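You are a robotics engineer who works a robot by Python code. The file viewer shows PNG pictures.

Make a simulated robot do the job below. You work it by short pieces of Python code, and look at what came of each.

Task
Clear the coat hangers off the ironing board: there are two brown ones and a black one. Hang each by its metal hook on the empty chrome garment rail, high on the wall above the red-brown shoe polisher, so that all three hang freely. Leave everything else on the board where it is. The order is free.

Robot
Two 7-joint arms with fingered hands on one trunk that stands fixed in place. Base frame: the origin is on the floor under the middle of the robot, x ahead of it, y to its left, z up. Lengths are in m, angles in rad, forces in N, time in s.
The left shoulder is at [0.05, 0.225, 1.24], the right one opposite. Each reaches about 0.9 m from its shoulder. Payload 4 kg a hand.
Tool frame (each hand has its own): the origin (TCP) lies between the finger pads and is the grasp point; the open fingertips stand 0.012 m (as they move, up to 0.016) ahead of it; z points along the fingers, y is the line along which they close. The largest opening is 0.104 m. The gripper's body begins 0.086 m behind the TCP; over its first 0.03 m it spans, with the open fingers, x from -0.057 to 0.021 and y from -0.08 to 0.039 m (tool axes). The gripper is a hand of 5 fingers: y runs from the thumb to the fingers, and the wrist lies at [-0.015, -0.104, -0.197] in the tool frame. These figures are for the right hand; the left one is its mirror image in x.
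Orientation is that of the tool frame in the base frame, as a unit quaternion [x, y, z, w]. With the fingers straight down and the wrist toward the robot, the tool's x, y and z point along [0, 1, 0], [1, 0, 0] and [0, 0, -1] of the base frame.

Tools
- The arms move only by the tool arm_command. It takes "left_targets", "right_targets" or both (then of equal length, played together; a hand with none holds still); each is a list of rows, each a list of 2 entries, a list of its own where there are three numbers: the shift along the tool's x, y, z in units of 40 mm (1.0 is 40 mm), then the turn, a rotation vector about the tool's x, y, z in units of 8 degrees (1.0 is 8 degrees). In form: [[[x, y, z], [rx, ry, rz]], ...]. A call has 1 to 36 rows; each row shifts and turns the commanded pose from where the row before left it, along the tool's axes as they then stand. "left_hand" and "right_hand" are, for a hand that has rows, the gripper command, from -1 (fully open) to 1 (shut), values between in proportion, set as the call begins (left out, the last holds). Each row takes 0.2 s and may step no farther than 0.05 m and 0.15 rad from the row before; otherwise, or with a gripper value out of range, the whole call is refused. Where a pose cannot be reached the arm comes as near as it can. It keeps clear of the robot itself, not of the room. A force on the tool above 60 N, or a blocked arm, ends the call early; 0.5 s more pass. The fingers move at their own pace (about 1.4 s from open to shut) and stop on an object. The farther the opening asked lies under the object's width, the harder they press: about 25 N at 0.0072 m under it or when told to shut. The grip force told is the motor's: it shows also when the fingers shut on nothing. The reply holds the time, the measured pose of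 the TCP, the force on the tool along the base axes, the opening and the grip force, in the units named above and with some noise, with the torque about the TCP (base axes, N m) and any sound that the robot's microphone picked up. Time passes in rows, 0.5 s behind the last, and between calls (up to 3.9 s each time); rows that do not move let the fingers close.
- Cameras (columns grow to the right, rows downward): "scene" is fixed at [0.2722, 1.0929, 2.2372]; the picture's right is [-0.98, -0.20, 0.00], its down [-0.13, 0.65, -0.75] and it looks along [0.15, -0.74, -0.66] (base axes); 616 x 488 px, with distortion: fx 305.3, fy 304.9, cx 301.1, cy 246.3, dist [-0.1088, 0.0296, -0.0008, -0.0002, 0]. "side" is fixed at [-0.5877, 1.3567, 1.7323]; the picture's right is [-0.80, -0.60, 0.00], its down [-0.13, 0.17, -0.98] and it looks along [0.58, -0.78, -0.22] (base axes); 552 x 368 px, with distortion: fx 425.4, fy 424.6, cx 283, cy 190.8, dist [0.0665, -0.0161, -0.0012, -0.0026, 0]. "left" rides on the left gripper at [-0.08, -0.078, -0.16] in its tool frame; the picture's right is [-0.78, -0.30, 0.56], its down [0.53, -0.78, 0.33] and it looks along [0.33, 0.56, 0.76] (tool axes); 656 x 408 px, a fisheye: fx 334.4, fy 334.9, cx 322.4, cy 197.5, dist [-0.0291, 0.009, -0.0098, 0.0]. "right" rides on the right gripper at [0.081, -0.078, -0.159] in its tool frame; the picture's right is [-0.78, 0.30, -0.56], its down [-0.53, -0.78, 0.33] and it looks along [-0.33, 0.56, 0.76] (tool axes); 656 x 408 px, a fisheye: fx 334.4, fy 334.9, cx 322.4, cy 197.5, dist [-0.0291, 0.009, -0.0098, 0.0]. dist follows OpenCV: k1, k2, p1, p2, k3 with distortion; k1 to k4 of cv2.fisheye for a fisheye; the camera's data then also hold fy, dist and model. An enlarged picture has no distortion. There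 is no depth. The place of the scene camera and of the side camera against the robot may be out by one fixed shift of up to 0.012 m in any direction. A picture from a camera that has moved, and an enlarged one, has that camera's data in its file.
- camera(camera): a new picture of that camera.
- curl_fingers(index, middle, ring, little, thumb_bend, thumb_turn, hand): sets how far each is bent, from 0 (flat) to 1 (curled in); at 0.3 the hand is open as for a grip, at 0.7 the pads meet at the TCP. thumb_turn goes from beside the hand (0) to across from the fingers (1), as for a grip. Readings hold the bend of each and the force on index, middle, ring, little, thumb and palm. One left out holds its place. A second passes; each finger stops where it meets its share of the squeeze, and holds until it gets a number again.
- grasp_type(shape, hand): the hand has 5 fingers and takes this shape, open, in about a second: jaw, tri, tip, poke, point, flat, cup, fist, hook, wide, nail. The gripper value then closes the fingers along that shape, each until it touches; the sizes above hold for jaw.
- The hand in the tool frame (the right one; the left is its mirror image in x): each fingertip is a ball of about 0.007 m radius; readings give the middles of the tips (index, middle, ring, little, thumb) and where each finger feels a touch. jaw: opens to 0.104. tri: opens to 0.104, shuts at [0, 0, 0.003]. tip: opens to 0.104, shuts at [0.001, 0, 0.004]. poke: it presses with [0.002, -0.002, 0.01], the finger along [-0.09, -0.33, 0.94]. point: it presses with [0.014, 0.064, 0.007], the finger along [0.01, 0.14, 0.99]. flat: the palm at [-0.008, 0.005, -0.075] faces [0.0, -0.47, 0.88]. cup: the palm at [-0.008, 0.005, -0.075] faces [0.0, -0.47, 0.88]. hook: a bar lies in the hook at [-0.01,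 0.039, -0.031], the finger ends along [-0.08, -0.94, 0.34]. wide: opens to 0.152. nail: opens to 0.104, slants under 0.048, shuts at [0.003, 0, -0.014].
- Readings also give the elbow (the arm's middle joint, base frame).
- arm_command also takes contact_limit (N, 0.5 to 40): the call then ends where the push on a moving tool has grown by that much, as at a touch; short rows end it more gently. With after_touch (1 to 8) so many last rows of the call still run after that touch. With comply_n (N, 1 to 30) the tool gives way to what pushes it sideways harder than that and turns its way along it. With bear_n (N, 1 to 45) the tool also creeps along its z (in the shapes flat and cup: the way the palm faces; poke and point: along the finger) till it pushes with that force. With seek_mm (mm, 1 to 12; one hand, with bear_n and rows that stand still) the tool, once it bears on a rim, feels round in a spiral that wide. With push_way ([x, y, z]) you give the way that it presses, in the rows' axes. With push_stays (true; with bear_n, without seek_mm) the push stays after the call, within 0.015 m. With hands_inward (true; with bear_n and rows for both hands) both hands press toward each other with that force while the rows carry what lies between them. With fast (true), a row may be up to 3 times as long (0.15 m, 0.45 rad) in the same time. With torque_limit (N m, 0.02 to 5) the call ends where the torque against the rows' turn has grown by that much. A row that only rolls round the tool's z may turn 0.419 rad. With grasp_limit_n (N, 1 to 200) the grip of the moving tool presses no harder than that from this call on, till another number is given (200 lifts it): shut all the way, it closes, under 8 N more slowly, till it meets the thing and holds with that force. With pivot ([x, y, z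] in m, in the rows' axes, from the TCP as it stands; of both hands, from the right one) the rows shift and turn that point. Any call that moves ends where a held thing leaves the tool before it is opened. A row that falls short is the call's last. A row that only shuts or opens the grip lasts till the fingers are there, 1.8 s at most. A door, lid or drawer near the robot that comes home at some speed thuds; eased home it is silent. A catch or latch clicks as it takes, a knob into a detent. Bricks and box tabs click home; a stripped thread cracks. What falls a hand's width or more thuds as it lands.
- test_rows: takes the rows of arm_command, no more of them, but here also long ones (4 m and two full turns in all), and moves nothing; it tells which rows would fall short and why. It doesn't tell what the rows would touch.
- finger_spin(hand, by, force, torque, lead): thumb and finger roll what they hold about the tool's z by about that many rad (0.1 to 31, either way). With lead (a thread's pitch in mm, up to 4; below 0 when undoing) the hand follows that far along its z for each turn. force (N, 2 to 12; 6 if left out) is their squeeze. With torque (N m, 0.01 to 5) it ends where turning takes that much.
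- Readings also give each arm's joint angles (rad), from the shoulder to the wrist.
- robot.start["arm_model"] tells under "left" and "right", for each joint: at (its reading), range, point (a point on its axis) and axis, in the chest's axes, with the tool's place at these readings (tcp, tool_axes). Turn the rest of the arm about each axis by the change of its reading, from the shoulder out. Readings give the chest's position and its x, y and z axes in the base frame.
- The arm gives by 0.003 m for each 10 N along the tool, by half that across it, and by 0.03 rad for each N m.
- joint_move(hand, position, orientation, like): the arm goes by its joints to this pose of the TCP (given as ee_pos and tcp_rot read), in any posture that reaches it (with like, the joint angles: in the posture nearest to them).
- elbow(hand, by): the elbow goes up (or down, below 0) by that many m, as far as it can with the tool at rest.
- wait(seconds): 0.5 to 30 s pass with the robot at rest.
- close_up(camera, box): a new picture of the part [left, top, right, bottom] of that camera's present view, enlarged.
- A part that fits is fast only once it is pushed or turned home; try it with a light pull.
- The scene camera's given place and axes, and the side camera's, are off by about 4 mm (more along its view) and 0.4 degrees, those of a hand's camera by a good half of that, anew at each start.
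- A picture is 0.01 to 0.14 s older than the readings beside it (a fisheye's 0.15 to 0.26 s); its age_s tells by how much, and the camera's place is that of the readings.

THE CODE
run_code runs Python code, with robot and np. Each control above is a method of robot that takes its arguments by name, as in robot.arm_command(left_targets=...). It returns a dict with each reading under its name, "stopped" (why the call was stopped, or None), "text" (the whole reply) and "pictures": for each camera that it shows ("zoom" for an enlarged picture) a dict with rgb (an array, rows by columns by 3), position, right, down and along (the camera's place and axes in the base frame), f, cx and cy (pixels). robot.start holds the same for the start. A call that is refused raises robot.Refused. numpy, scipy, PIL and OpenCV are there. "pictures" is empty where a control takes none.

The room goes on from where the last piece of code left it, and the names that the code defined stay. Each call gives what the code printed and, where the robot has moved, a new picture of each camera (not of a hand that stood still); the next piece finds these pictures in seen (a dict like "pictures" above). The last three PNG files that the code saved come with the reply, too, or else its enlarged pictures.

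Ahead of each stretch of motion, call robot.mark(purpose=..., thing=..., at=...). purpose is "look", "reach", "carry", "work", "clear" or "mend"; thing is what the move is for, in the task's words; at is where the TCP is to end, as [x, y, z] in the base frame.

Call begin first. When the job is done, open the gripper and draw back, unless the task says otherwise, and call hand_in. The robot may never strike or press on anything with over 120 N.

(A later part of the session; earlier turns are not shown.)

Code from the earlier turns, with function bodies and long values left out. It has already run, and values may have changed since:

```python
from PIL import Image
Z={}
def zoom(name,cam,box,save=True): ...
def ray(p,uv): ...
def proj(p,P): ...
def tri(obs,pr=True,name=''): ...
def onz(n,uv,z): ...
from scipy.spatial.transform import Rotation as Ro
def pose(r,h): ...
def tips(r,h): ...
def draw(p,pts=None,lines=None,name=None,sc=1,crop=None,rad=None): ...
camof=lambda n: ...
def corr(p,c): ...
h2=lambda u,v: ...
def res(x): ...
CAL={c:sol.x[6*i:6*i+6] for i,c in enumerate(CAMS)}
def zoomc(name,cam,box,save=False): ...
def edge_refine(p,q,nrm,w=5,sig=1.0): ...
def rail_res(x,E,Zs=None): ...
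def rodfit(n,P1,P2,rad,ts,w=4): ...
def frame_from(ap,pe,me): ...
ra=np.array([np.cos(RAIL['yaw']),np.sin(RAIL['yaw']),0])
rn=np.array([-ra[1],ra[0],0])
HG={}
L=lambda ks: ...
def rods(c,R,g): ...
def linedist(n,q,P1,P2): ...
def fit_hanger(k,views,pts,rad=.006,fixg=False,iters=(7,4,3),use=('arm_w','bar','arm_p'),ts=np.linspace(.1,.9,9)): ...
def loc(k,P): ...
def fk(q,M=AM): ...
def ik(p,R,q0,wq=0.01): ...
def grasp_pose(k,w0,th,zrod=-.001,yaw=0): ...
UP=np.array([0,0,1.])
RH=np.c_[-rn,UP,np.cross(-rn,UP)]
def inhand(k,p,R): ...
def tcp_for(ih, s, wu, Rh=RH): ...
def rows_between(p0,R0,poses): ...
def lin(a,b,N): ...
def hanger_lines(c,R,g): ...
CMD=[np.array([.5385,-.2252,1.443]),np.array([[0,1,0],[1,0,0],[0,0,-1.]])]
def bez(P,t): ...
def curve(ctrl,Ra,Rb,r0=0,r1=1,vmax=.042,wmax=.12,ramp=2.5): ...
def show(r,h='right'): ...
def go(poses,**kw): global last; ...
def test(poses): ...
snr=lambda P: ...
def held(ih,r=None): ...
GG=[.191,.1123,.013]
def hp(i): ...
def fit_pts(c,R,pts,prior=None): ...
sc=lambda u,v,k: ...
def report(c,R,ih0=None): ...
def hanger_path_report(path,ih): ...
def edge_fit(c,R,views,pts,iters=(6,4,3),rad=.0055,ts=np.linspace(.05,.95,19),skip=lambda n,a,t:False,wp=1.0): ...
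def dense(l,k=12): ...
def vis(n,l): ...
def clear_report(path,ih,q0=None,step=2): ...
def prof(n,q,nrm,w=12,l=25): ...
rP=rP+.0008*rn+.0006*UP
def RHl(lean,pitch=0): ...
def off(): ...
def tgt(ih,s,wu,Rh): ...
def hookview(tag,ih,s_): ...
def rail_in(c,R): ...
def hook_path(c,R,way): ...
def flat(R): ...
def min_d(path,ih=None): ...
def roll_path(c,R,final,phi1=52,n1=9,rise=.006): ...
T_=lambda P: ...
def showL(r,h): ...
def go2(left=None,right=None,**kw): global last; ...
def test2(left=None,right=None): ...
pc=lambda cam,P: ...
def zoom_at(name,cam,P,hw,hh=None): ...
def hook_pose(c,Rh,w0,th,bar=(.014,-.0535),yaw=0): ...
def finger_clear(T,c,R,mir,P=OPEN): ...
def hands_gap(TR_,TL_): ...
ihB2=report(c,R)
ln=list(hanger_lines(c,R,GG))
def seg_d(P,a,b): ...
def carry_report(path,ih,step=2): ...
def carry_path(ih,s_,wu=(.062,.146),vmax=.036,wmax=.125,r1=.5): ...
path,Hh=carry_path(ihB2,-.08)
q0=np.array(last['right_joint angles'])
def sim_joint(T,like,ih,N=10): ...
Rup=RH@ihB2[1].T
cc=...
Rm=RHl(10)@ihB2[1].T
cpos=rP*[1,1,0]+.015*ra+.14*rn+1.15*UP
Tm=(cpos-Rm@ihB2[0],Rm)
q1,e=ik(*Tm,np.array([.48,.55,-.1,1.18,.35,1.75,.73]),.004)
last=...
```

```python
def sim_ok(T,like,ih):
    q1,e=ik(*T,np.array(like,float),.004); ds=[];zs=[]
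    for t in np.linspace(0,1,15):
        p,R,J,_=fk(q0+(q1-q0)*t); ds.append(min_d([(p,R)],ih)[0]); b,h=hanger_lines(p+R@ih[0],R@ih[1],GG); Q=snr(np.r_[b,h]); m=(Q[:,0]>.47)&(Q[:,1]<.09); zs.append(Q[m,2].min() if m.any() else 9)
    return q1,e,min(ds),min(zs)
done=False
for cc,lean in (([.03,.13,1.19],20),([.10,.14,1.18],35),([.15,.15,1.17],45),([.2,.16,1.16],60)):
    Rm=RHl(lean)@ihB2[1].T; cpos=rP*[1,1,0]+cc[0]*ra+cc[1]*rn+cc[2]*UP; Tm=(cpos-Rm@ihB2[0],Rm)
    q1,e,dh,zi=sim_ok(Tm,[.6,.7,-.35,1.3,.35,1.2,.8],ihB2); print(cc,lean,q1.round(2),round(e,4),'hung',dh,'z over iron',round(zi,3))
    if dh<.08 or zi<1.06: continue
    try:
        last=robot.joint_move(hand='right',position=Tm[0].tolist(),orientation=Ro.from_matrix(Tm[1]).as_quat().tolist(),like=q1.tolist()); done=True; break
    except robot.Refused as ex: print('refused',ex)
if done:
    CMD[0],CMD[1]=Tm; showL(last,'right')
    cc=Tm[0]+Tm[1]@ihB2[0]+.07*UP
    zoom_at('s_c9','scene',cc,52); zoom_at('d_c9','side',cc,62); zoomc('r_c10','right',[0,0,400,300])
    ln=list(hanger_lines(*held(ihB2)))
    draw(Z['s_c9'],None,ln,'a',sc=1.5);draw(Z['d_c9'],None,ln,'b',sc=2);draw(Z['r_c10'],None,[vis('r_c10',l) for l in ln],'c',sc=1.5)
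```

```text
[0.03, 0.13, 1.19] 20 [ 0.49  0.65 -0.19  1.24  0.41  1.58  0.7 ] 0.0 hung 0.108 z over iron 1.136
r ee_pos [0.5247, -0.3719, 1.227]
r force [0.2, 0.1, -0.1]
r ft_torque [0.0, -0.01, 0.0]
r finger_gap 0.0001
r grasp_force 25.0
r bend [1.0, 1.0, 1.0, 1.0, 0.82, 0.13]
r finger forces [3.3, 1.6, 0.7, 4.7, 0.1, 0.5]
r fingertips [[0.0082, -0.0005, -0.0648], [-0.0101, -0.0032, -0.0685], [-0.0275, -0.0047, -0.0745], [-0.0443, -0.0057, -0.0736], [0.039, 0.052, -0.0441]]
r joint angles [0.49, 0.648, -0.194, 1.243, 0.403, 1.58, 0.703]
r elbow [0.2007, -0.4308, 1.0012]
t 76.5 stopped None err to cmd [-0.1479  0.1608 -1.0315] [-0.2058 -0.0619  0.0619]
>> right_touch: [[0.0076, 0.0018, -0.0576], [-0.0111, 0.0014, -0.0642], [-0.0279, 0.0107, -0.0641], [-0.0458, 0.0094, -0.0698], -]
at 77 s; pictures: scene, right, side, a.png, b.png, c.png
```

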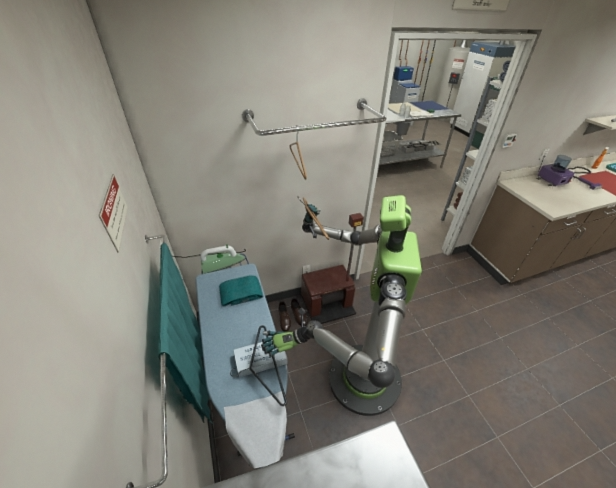

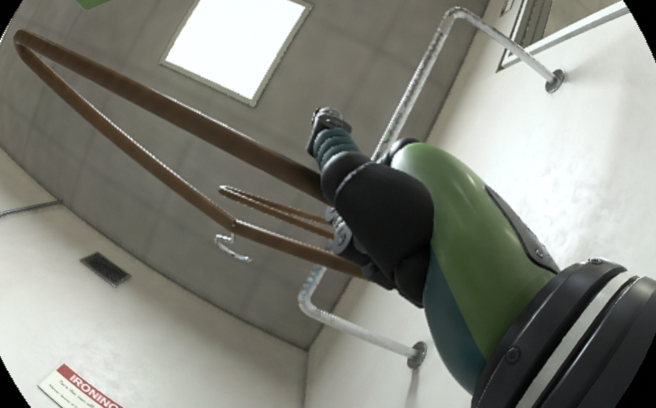

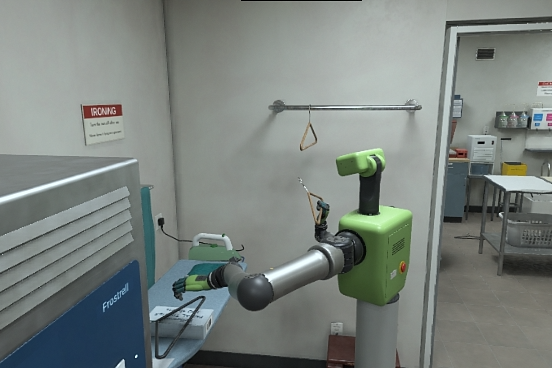

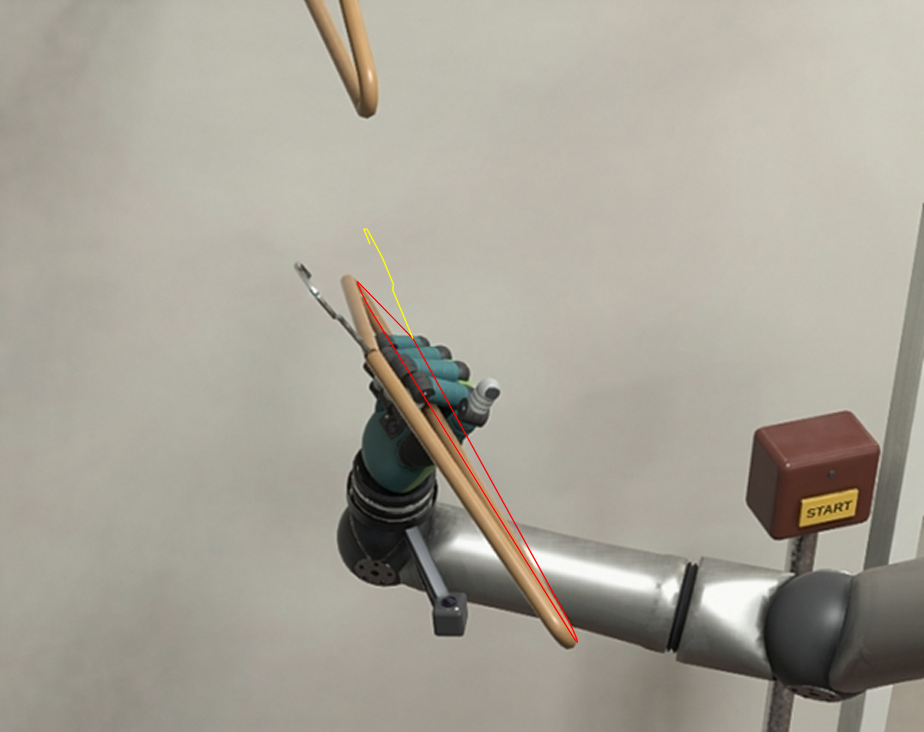

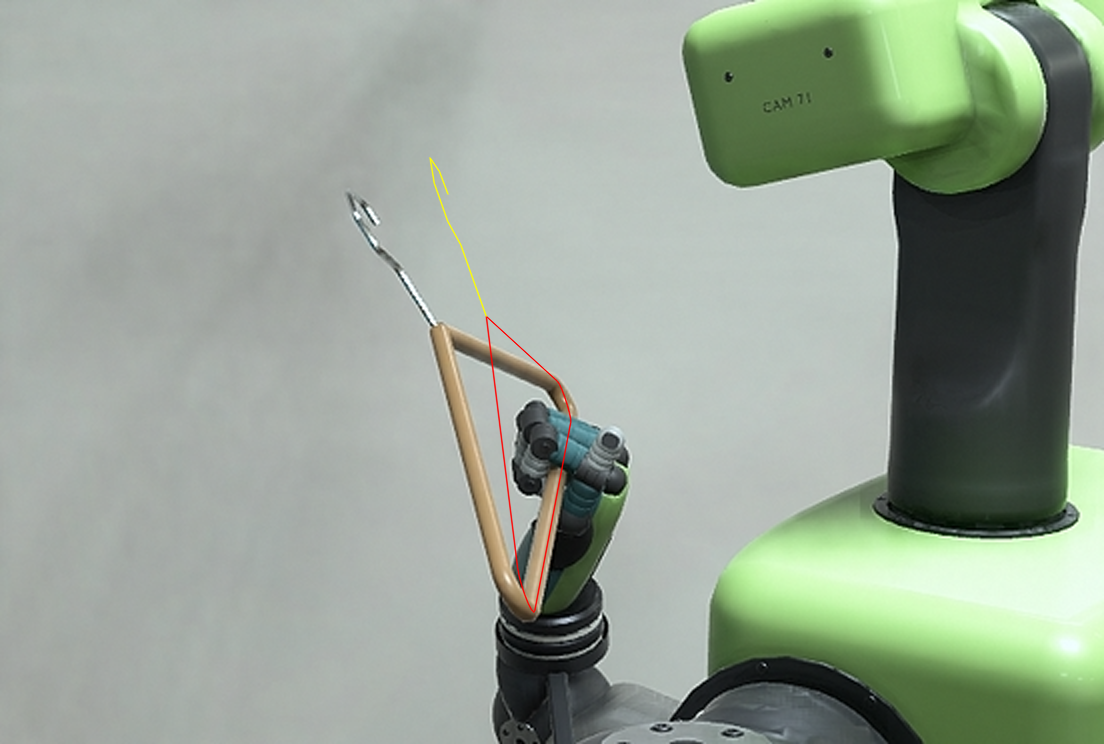

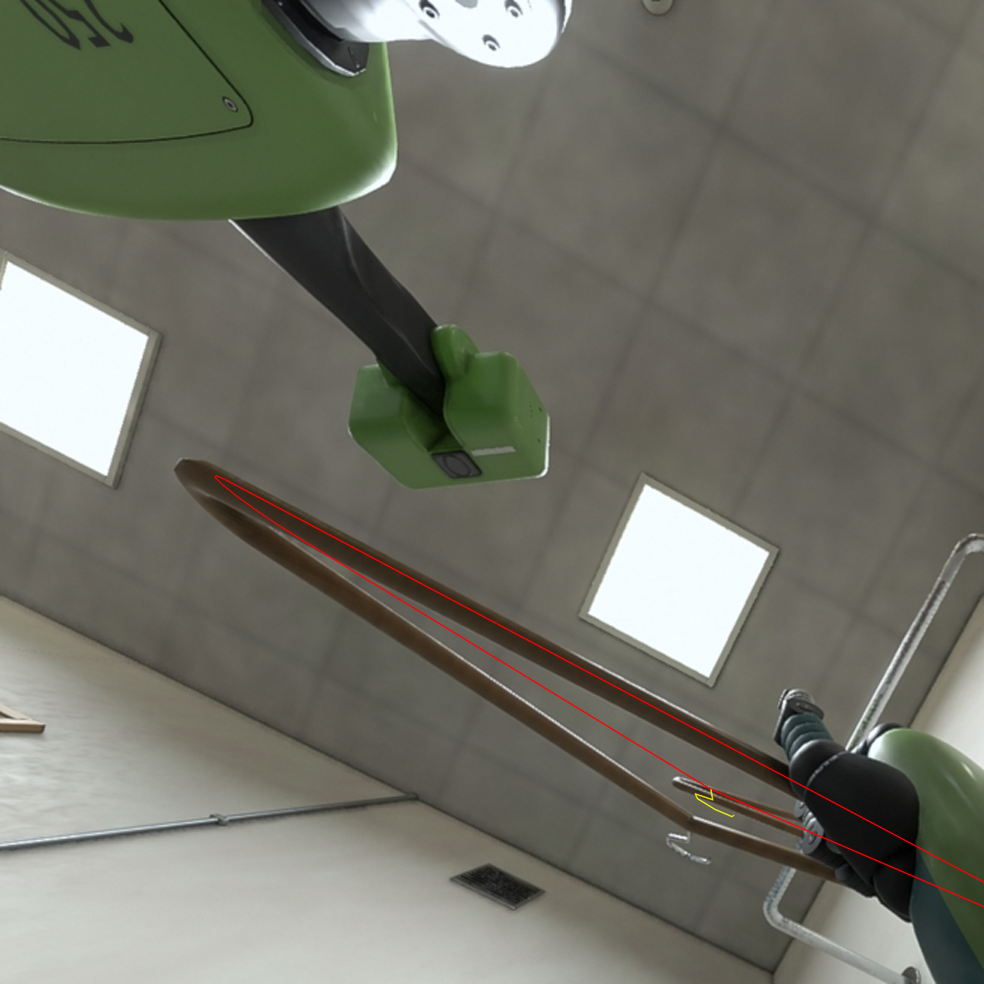

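```python
zoom_at('s_c9','scene',cc,52); zoom_at('d_c9','side',cc,62); Z['r_full']=corr(robot.camera(camera='right')['pictures']['right'],CAL['right'])
pts=[('d_c9',h2(441,333),0),('d_c9',h2(398,267),1),('d_c9',h2(350,196),4),('d_c9',h2(378,223),6),('d_c9',h2(520,606),'p'),('s_c9',sc(373,356,1.5),0),('s_c9',sc(298,264,1.5),4),('s_c9',sc(567,640,1.5),'p'),('s_c9',sc(348,281,1.5),'m'),('r_full',(234,225),0),('r_full',(250,260),6),('r_full',(19,39),'p')]
c,R,_=held(ihB2); c,R=fit_pts(c,R,pts); ihB3=report(c,R,ihB2); print(ihB3[0],'\n',ihB3[1].T)
gp=np.array([0,.009,-.062])
Hh=tcp_for(ihB3,-.10,(.060,.147),RHl(4)); a=CMD[0]+CMD[1]@gp; e=Hh[0]+Hh[1]@gp
path=[(p-R_@gp,R_) for p,R_ in curve([a,a-.12*ra+.03*UP,e-.2*UP+.02*rn-.01*ra,e],CMD[1],Hh[1],-.1,.85,vmax=.034,wmax=.09,ramp=2.5)]
test(path); carry_report(path,ihB3)
ln=list(hanger_lines(c,R,GG)); draw(Z['d_c9'],None,ln,'b',sc=2)
```

```text
pt rms 1.03
bar middle snr [[0.0318 0.1251 1.1897]] 
axes in (s,n,z): [[0.01, -1.0, 0.03], [0.546, 0.03, 0.837], [-0.838, 0.008, 0.546]] 
tcp in hanger [ 0.0531  0.0527 -0.0154]
turned in hand (tool axes, deg) [12.5427  2.326   3.163 ]
[ 0.0652  0.0126 -0.0377] 
 [[-0.9601 -0.0608 -0.2731]
 [-0.2785  0.1138  0.9537]
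 [-0.0269  0.9916 -0.1261]]
16 every row is in reach
0 bar [0.03 0.13 1.19] hook [0.13 0.13 1.37] wrist [ 0.03 -0.01  1.02] rail 0.341 hung 0.13 arm 0.17 q [ 0.5  0.6 -0.2  1.3  0.4  1.6  0.7] 0.0
2 bar [-0.02  0.12  1.21] hook [0.08 0.13 1.39] wrist [-0.   -0.01  1.04] rail 0.316 hung 0.111 arm 0.17 q [ 0.4  0.7 -0.1  1.4  0.5  1.6  0.7] 0.0
4 bar [-0.06  0.11  1.25] hook [0.01 0.12 1.44] wrist [-0.02 -0.02  1.08] rail 0.271 hung 0.117 arm 0.17 q [ 0.4  0.7 -0.   1.4  0.6  1.6  0.7] 0.0
6 bar [-0.08  0.1   1.29] hook [-0.04  0.1   1.49] wrist [-0.03 -0.03  1.13] rail 0.218 hung 0.148 arm 0.17 q [0.4 0.7 0.1 1.5 0.6 1.6 0.7] 0.0
8 bar [-0.1   0.09  1.35] hook [-0.07  0.09  1.55] wrist [-0.03 -0.04  1.19] rail 0.161 hung 0.182 arm 0.17 q [0.6 0.8 0.1 1.5 0.7 1.5 0.7] 0.0
10 bar [-0.11  0.08  1.41] hook [-0.09  0.08  1.61] wrist [-0.03 -0.05  1.26] rail 0.101 hung 0.164 arm 0.17 q [0.7 0.8 0.1 1.4 0.7 1.4 0.7] 0.0
12 bar [-0.11  0.07  1.47] hook [-0.1   0.07  1.68] wrist [-0.03 -0.06  1.33] rail 0.052 hung 0.157 arm 0.17 q [0.9 0.8 0.  1.4 0.7 1.3 0.7] 0.0
14 bar [-0.11  0.06  1.53] hook [-0.1   0.06  1.73] wrist [-0.03 -0.07  1.38] rail 0.049 hung 0.152 arm 0.17 q [ 1.1  0.8 -0.1  1.3  0.7  1.3  0.8] 0.0
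15 bar [-0.11  0.06  1.53] hook [-0.1   0.06  1.74] wrist [-0.03 -0.07  1.39] rail 0.052 hung 0.153 arm 0.17 q [ 1.1  0.8 -0.1  1.3  0.7  1.3  0.8] 0.0
at 77 s; pictures: scene, side, b.png
```

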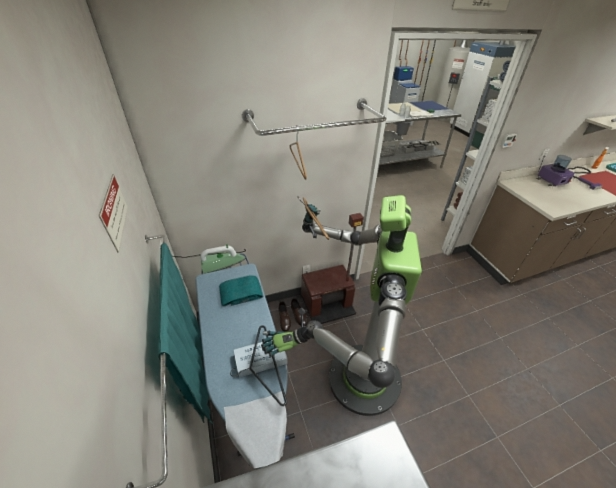

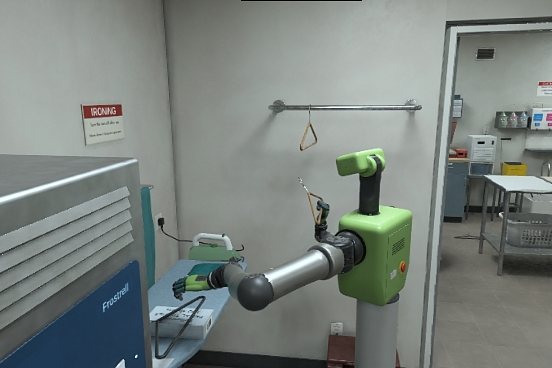

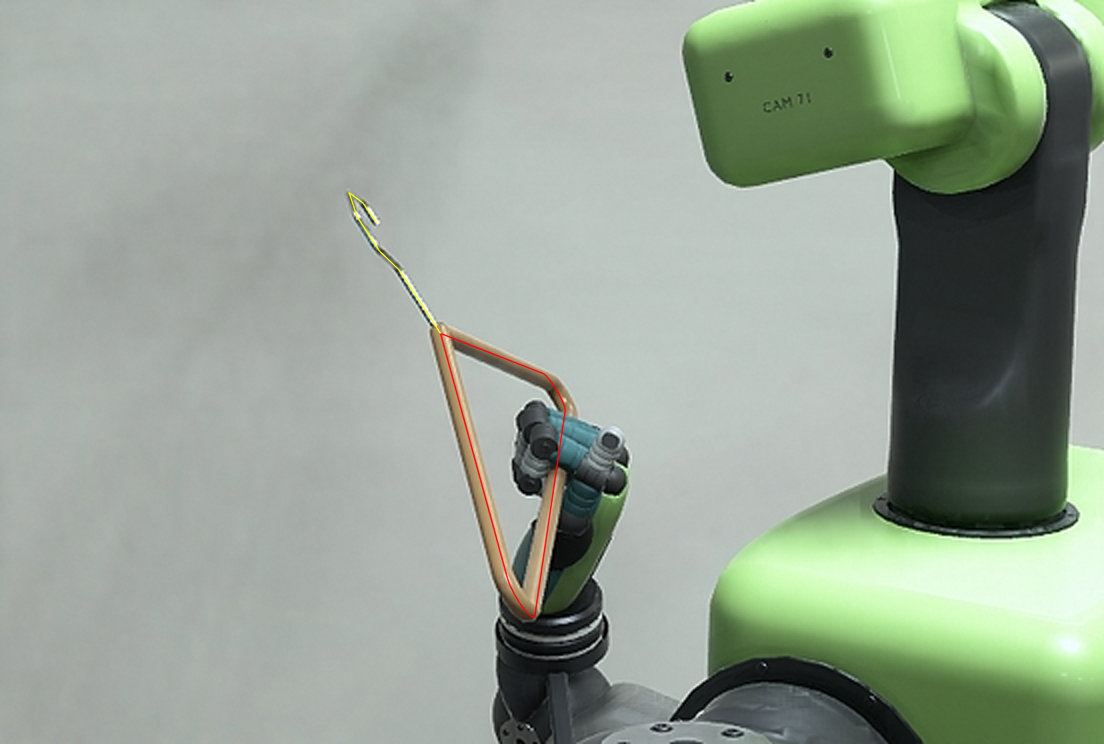

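```python
Hh=tcp_for(ihB3,-.07,(.042,.149),RHl(3)); e=Hh[0]+Hh[1]@gp
path=[(p-R_@gp,R_) for p,R_ in curve([a,a-.11*ra+.03*UP,e-.2*UP+.045*rn-.01*ra,e-.03*UP+.03*rn,e],CMD[1],Hh[1],-.1,.8,vmax=.034,wmax=.09,ramp=2.5)]
md=min_d(path,ihB3); dr=[np.hypot(*(snr(np.r_[[dense(l) for l in hanger_lines(p+R_@ihB3[0],R_@ihB3[1],GG)][1]])[:,1:]-[0,rP[2]]).T).min() for p,R_ in path]; print(md.min(),np.round(dr,3))
assert md.min()>.07 and min(dr)>.033
robot.mark(purpose='carry',thing='second brown coat hanger',at=Hh[0].tolist())
r=go2(right=path)
ln=hookview('h5',ihB3,-.07); print(snr(ln[1])-[0,0,rP[2]])
zoomc('r_h5','right',[170,140,350,320]); draw(Z['r_h5'],None,[vis('r_h5',l) for l in ln],'c',sc=1.5)
```

```text
0.1 [0.341 0.333 0.314 0.29  0.263 0.236 0.208 0.18  0.151 0.123 0.095 0.069 0.048 0.036 0.037 0.038]
r ee_pos [0.4491, -0.5125, 1.5828]
r force [-0.1, 0.4, 0.3]
r ft_torque [-0.05, -0.05, 0.04]
r finger_gap 0.0001
r grasp_force 24.8
r bend [1.0, 1.0, 1.0, 1.0, 0.82, 0.13]
r finger forces [2.9, 1.6, 0.6, 4.8, 0.1, 0.3]
r fingertips [[0.0082, -0.0005, -0.0648], [-0.0101, -0.0032, -0.0685], [-0.0275, -0.0047, -0.0745], [-0.0443, -0.0057, -0.0736], [0.039, 0.052, -0.0441]]
r joint angles [1.236, 0.707, -0.103, 1.066, 0.618, 1.346, 0.819]
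r elbow [0.3081, -0.4549, 1.1713]
t 80.2 stopped None err to cmd [ 0.2394 -1.8003 -1.4437] [ 0.097  -0.2008  0.124 ]
>> right_touch: [[0.0071, 0.0031, -0.0588], [-0.0114, 0.0014, -0.064], [-0.0267, 0.0098, -0.0639], [-0.0461, 0.0091, -0.0697], -]
[[-0.0729  0.0403 -0.0382]
 [-0.0709  0.0408  0.0033]
 [-0.0701  0.0578  0.0203]
 [-0.0691  0.0578  0.042 ]
 [-0.0685  0.0403  0.053 ]
 [-0.069   0.0233  0.0421]
 [-0.0697  0.0215  0.0286]]
at 80 s; pictures: scene, right, side, a.png, b.png, c.png
```

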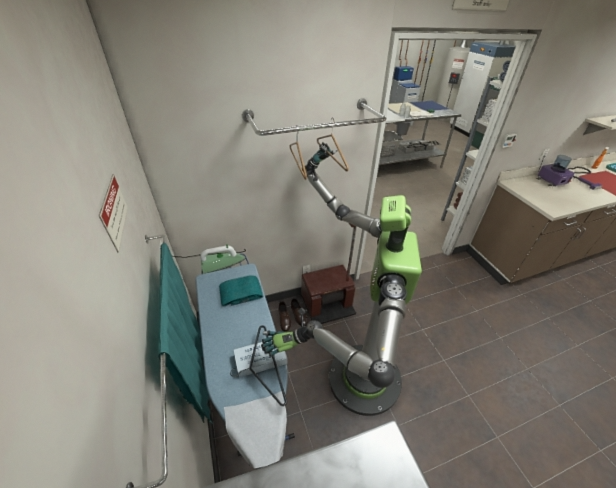

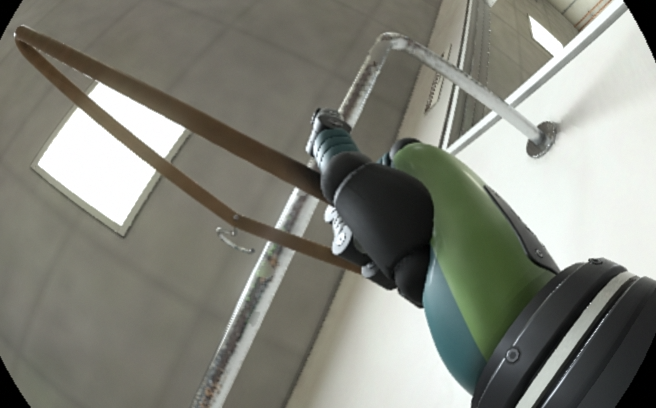

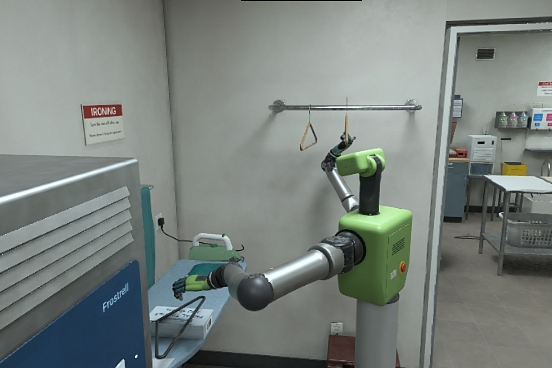

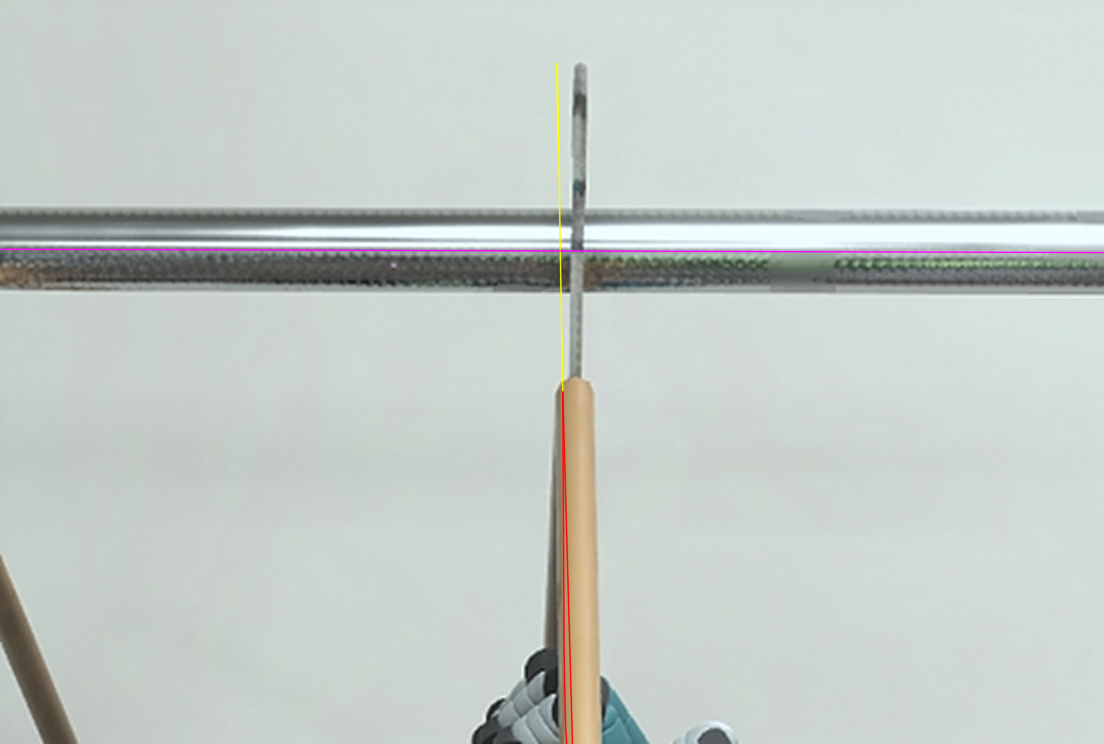

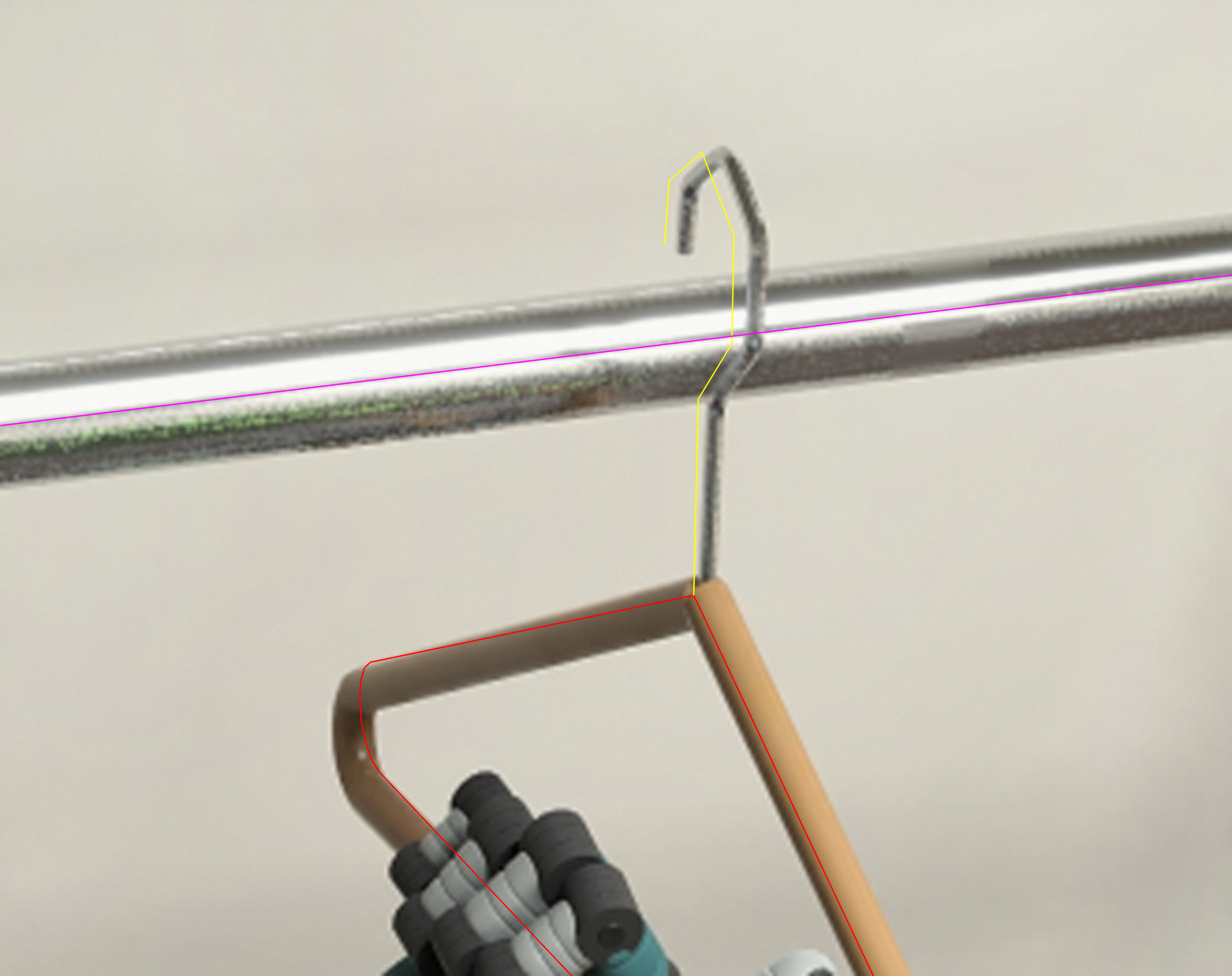

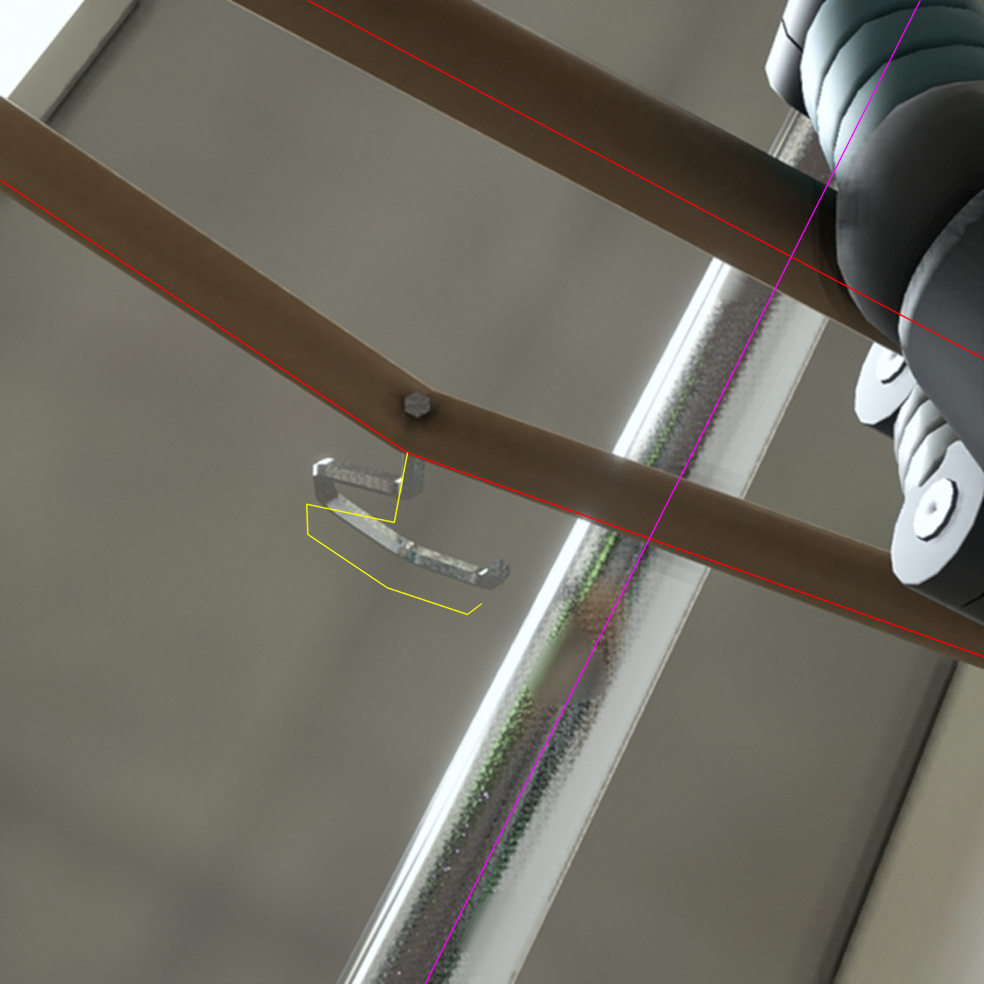

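```python
ps=[(708,603),(714,403),(756,345),(758,238),(722,153),(688,187),(684,252)]
pr=[(410,488),(323,467),(327,497),(408,550),(487,578),(499,569)]
pts=[('s_h5',h2(*q),i) for i,q in enumerate(ps)]+[('d_h5',h2(575,396),0),('d_h5',h2(580,68),4),('d_h5',h2(579,187),2)]
c0,R0_,_=held(ihB3); pri=lambda c2,R2:Ro.from_matrix(R0_.T@R2).as_rotvec()*60
c,R=fit_pts(c0,R0_,pts,prior=pri); print('fixed only',rail_in(c,R))
pts+=[('r_h5',sc(*q,1.5),i+1) for i,q in enumerate(pr)]
c,R=fit_pts(c0,R0_,pts,prior=pri); wu,s_=rail_in(c,R); print('all',wu,s_); ihB4=report(c,R,ihB3)
print(snr(hanger_lines(c,R,GG)[1])-[0,0,rP[2]])
```

```text
pt rms 0.4
fixed only (array([0.0393, 0.1526]), np.float64(-0.07539987337581498))
pt rms 0.68
all [0.0402 0.1526] -0.07588024185660637
bar middle snr [[-0.0796  0.0411  1.5289]] 
axes in (s,n,z): [[0.009, -1.0, -0.007], [0.022, -0.006, 1.0], [-1.0, -0.009, 0.022]] 
tcp in hanger [ 0.0537  0.0547 -0.0177]
turned in hand (tool axes, deg) [-1.547  -0.4214 -0.0004]
[[-0.0771  0.0404 -0.04  ]
 [-0.0762  0.0406  0.0015]
 [-0.076   0.0575  0.0186]
 [-0.0755  0.0574  0.0404]
 [-0.0751  0.0398  0.0512]
 [-0.0752  0.0229  0.0401]
 [-0.0755  0.0212  0.0266]]
at 80 s; pictures: none, as the robot has not moved
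```

```python
WAY2=[(.036,.1526),(.030,.1532),(.0245,.1552),(.019,.159),(.014,.1628),(.0092,.1665),(.0055,.170),(.002,.174),(.0005,.179),(0,.1835),(0,.1868)]
path=hook_path(c,R,WAY2); dseat=path[-1][0]-CMD[0]
robot.mark(purpose='carry',thing='second brown coat hanger',at=path[-1][0].tolist())
r=go2(right=path,contact_limit=3)
cS,RS=c+dseat,R
ln=hookview('h6',ihB4,-.075)
zoomc('r_h6','right',[170,140,350,320]); draw(Z['r_h6'],None,[vis('r_h6',l) for l in ln],'c',sc=1.5)
for dn,du in ((0,0),(.005,0),(.01,0),(.02,0),(.03,0),(.01,-.005),(.02,-.01),(.03,-.02),(.04,-.04),(.04,-.08)):
    f=finger_clear((CMD[0]+dn*RS[:,2]+du*RS[:,1],CMD[1]),cS,RS,1); print(dn,du,f.min(),f.argmin())
```

```text
r ee_pos [0.4673, -0.5467, 1.5486]
r force [0.6, -0.2, -0.7]
r ft_torque [-0.02, -0.05, 0.01]
r finger_gap 0.0001
r grasp_force 25.1
r bend [1.0, 1.0, 1.0, 1.0, 0.82, 0.13]
r finger forces [3.0, 1.6, 0.7, 4.8, 0.0, 0.4]
r fingertips [[0.0082, -0.0005, -0.0648], [-0.0101, -0.0032, -0.0685], [-0.0275, -0.0047, -0.0745], [-0.0443, -0.0057, -0.0736], [0.039, 0.052, -0.0441]]
r joint angles [1.269, 0.709, -0.115, 0.874, 0.599, 1.477, 0.923]
r elbow [0.3124, -0.4526, 1.1783]
t 83.1 stopped None err to cmd [-0.5606 -0.8747 -1.1968] [ 0.097  -0.2008  0.124 ]
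>> right_touch: [[0.0071, 0.0028, -0.0581], [-0.011, 0.0018, -0.0635], [-0.0275, 0.0104, -0.0638], [-0.0458, 0.0091, -0.0698], -]
0 0 9.0 3
0.005 0 10.0 14
0.01 0 12.0 14
0.02 0 17.0 14
0.03 0 24.0 14
0.01 -0.005 16.0 14
0.02 -0.01 25.0 14
0.03 -0.02 38.0 3
0.04 -0.04 40.0 3
0.04 -0.08 49.0 3
at 83 s; pictures: scene, right, side, a.png, b.png, c.png
```

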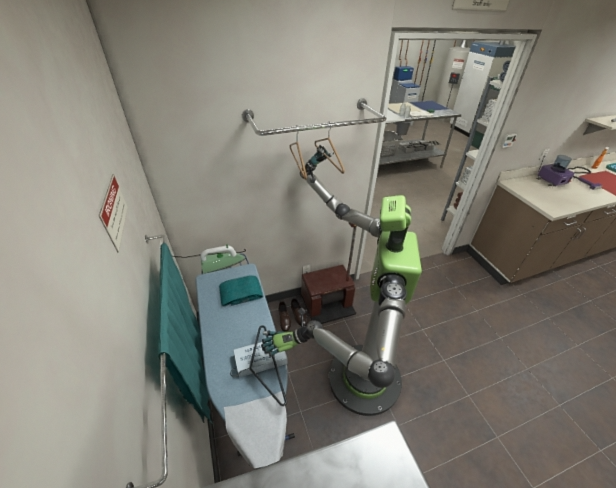

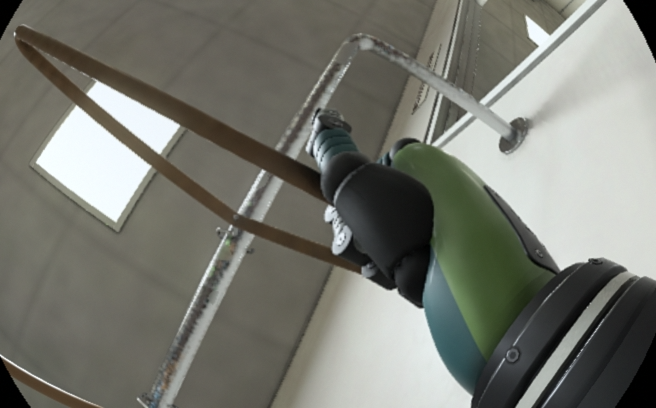

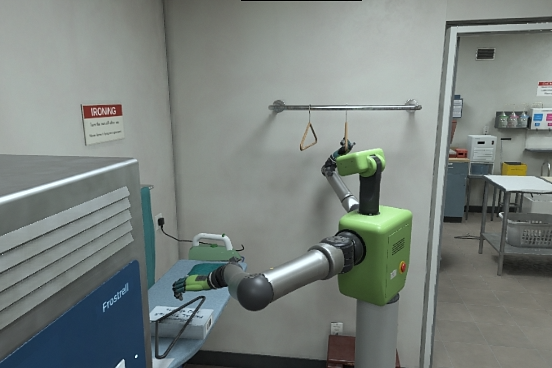

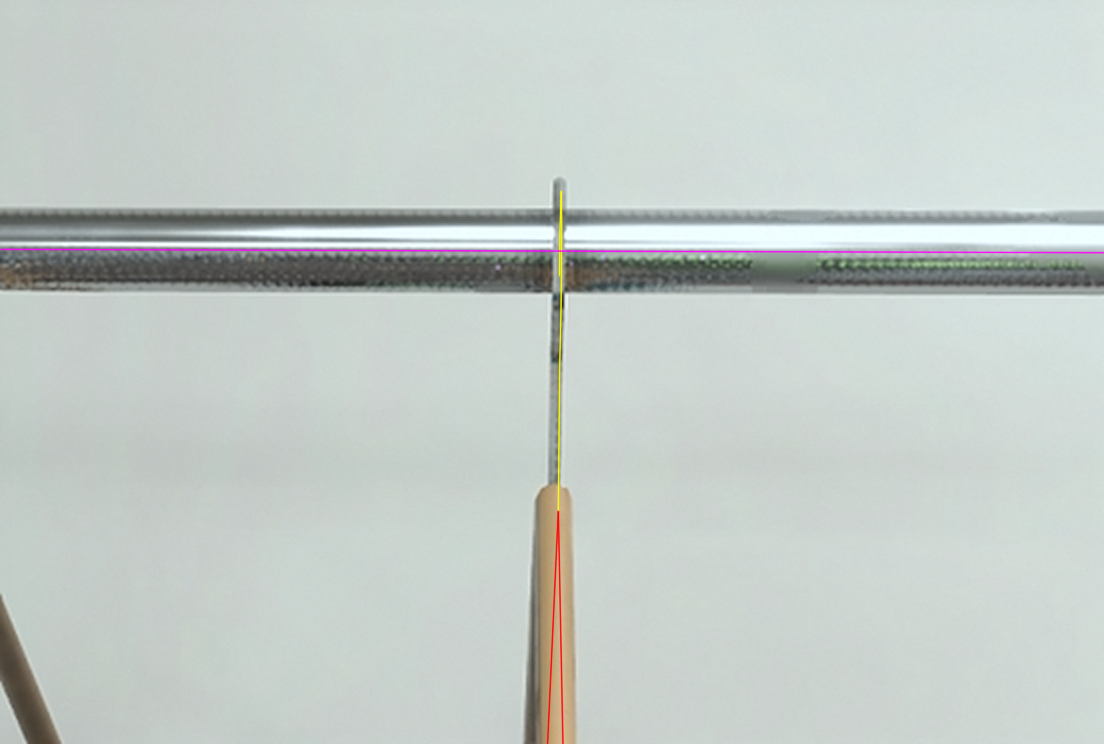

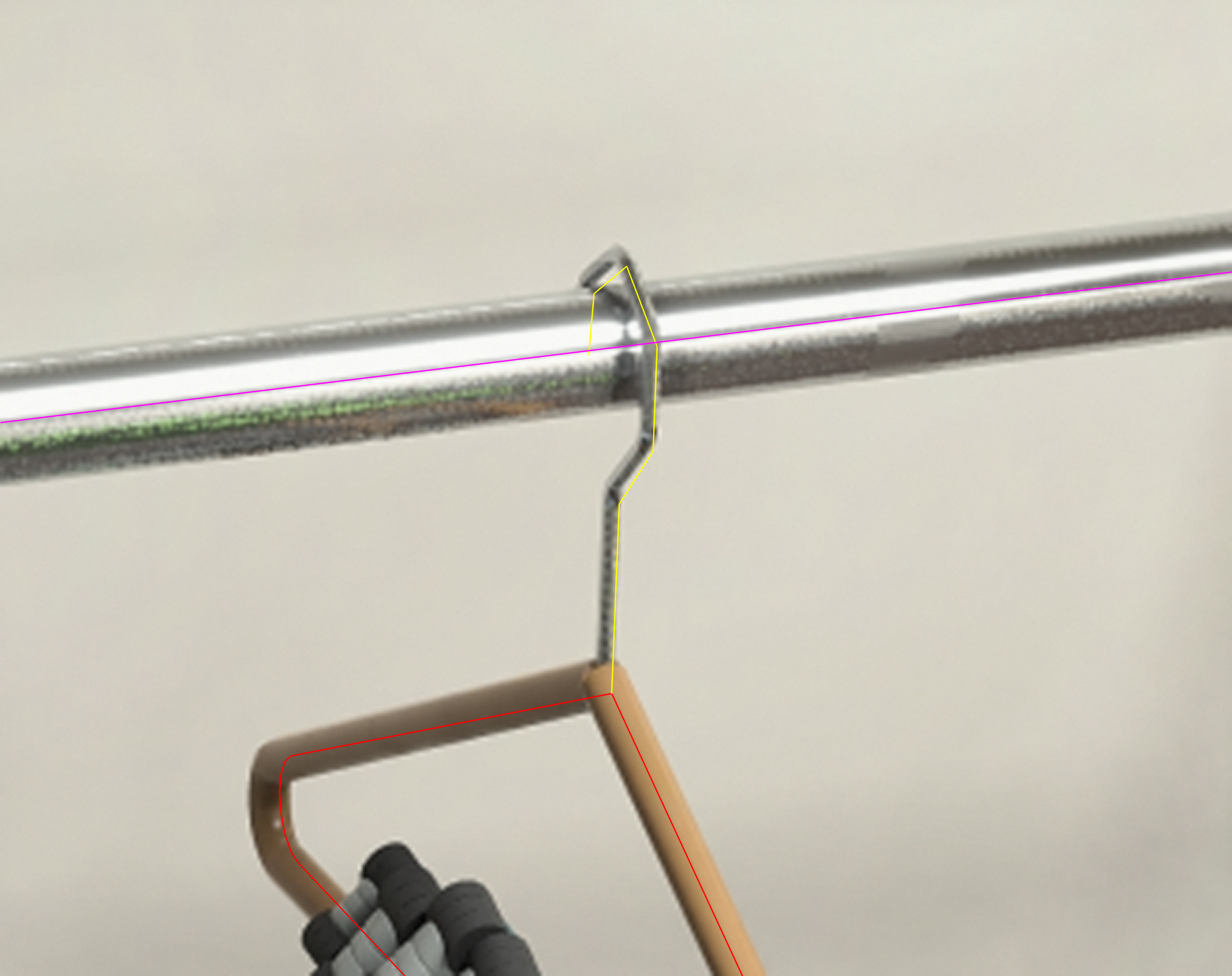

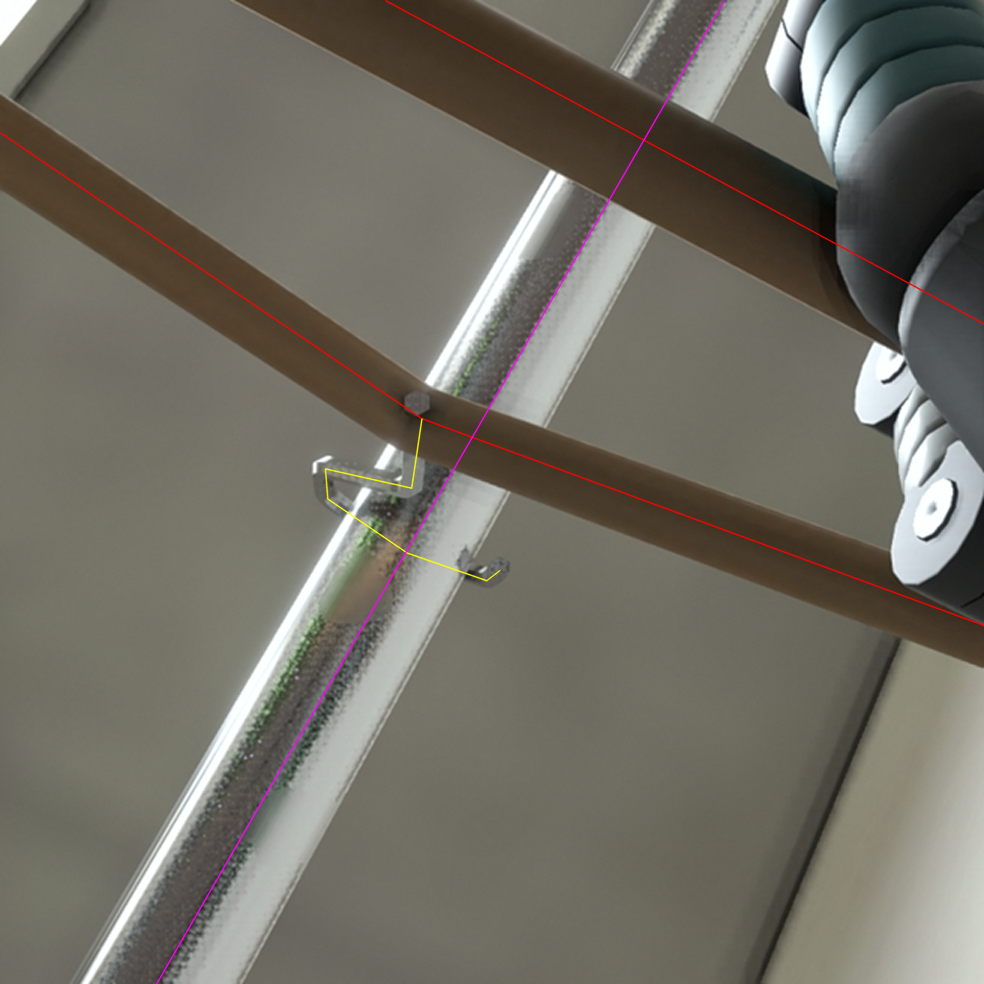

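```python
n_,u_=RS[:,2],RS[:,1]; p0_=CMD[0]-.003*UP
path=[(p0_,CMD[1])]*4+[(p0_-.002*UP+.002*n_,CMD[1]),(p0_-.004*UP+.005*n_,CMD[1])]
p1=path[-1][0]; pe=p1+.045*n_-.13*UP+.02*rn
path+=curve([p1,p1+.03*n_-.012*UP,p1+.045*n_-.05*UP,pe],CMD[1],CMD[1],vmax=.028,ramp=2.5)
print([int(finger_clear(T,cS-.002*UP,RS,1).min()) for T in path]); test2(right=path)
robot.mark(purpose='clear',thing='second brown coat hanger',at=pe.tolist())
r=go2(right=path,right_hand=-1)
zoomc('d_x','side',[275,85,395,175]); zoomc('s_x','scene',[265,105,385,200]); zoomc('l_C','left',[150,120,600,408])
Image.fromarray(Z['d_x']['rgb']).save('a.png');Image.fromarray(Z['s_x']['rgb']).save('b.png')
draw(Z['l_C'],None,[vis('l_C',l) for l in hanger_lines(*HG['C'][:2],GG)],'c',sc=1.5)
```

```text
[9, 9, 9, 9, 12, 15, 18, 32, 36, 44, 59, 76, 86, 90]
14 ['every row is in reach']
r ee_pos [0.4157, -0.5522, 1.4149]
r force [0.4, 0.3, 0.4]
r ft_torque [0.01, 0.01, 0.03]
r finger_gap 0.0398
r grasp_force 0.0
r bend [0.6, 0.53, 0.58, 0.67, 0.73, 0.13]
r finger forces [0.0, 0.0, 0.0, 0.0, 0.1, 0.0]
r fingertips [[0.0078, 0.0327, -0.0165], [-0.0102, 0.037, -0.0107], [-0.0277, 0.0307, -0.0159], [-0.0472, 0.0219, -0.0307], [0.0499, 0.0483, -0.0413]]
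r joint angles [0.754, 0.771, 0.073, 1.194, 0.728, 1.592, 0.873]
r elbow [0.2333, -0.4693, 1.0714]
t 86.3 stopped None err to cmd [1.0422 0.7491 0.9991] [ 0.2154 -0.0082  0.0906]
at 86 s; pictures: scene, right, side, a.png, b.png, c.png
```

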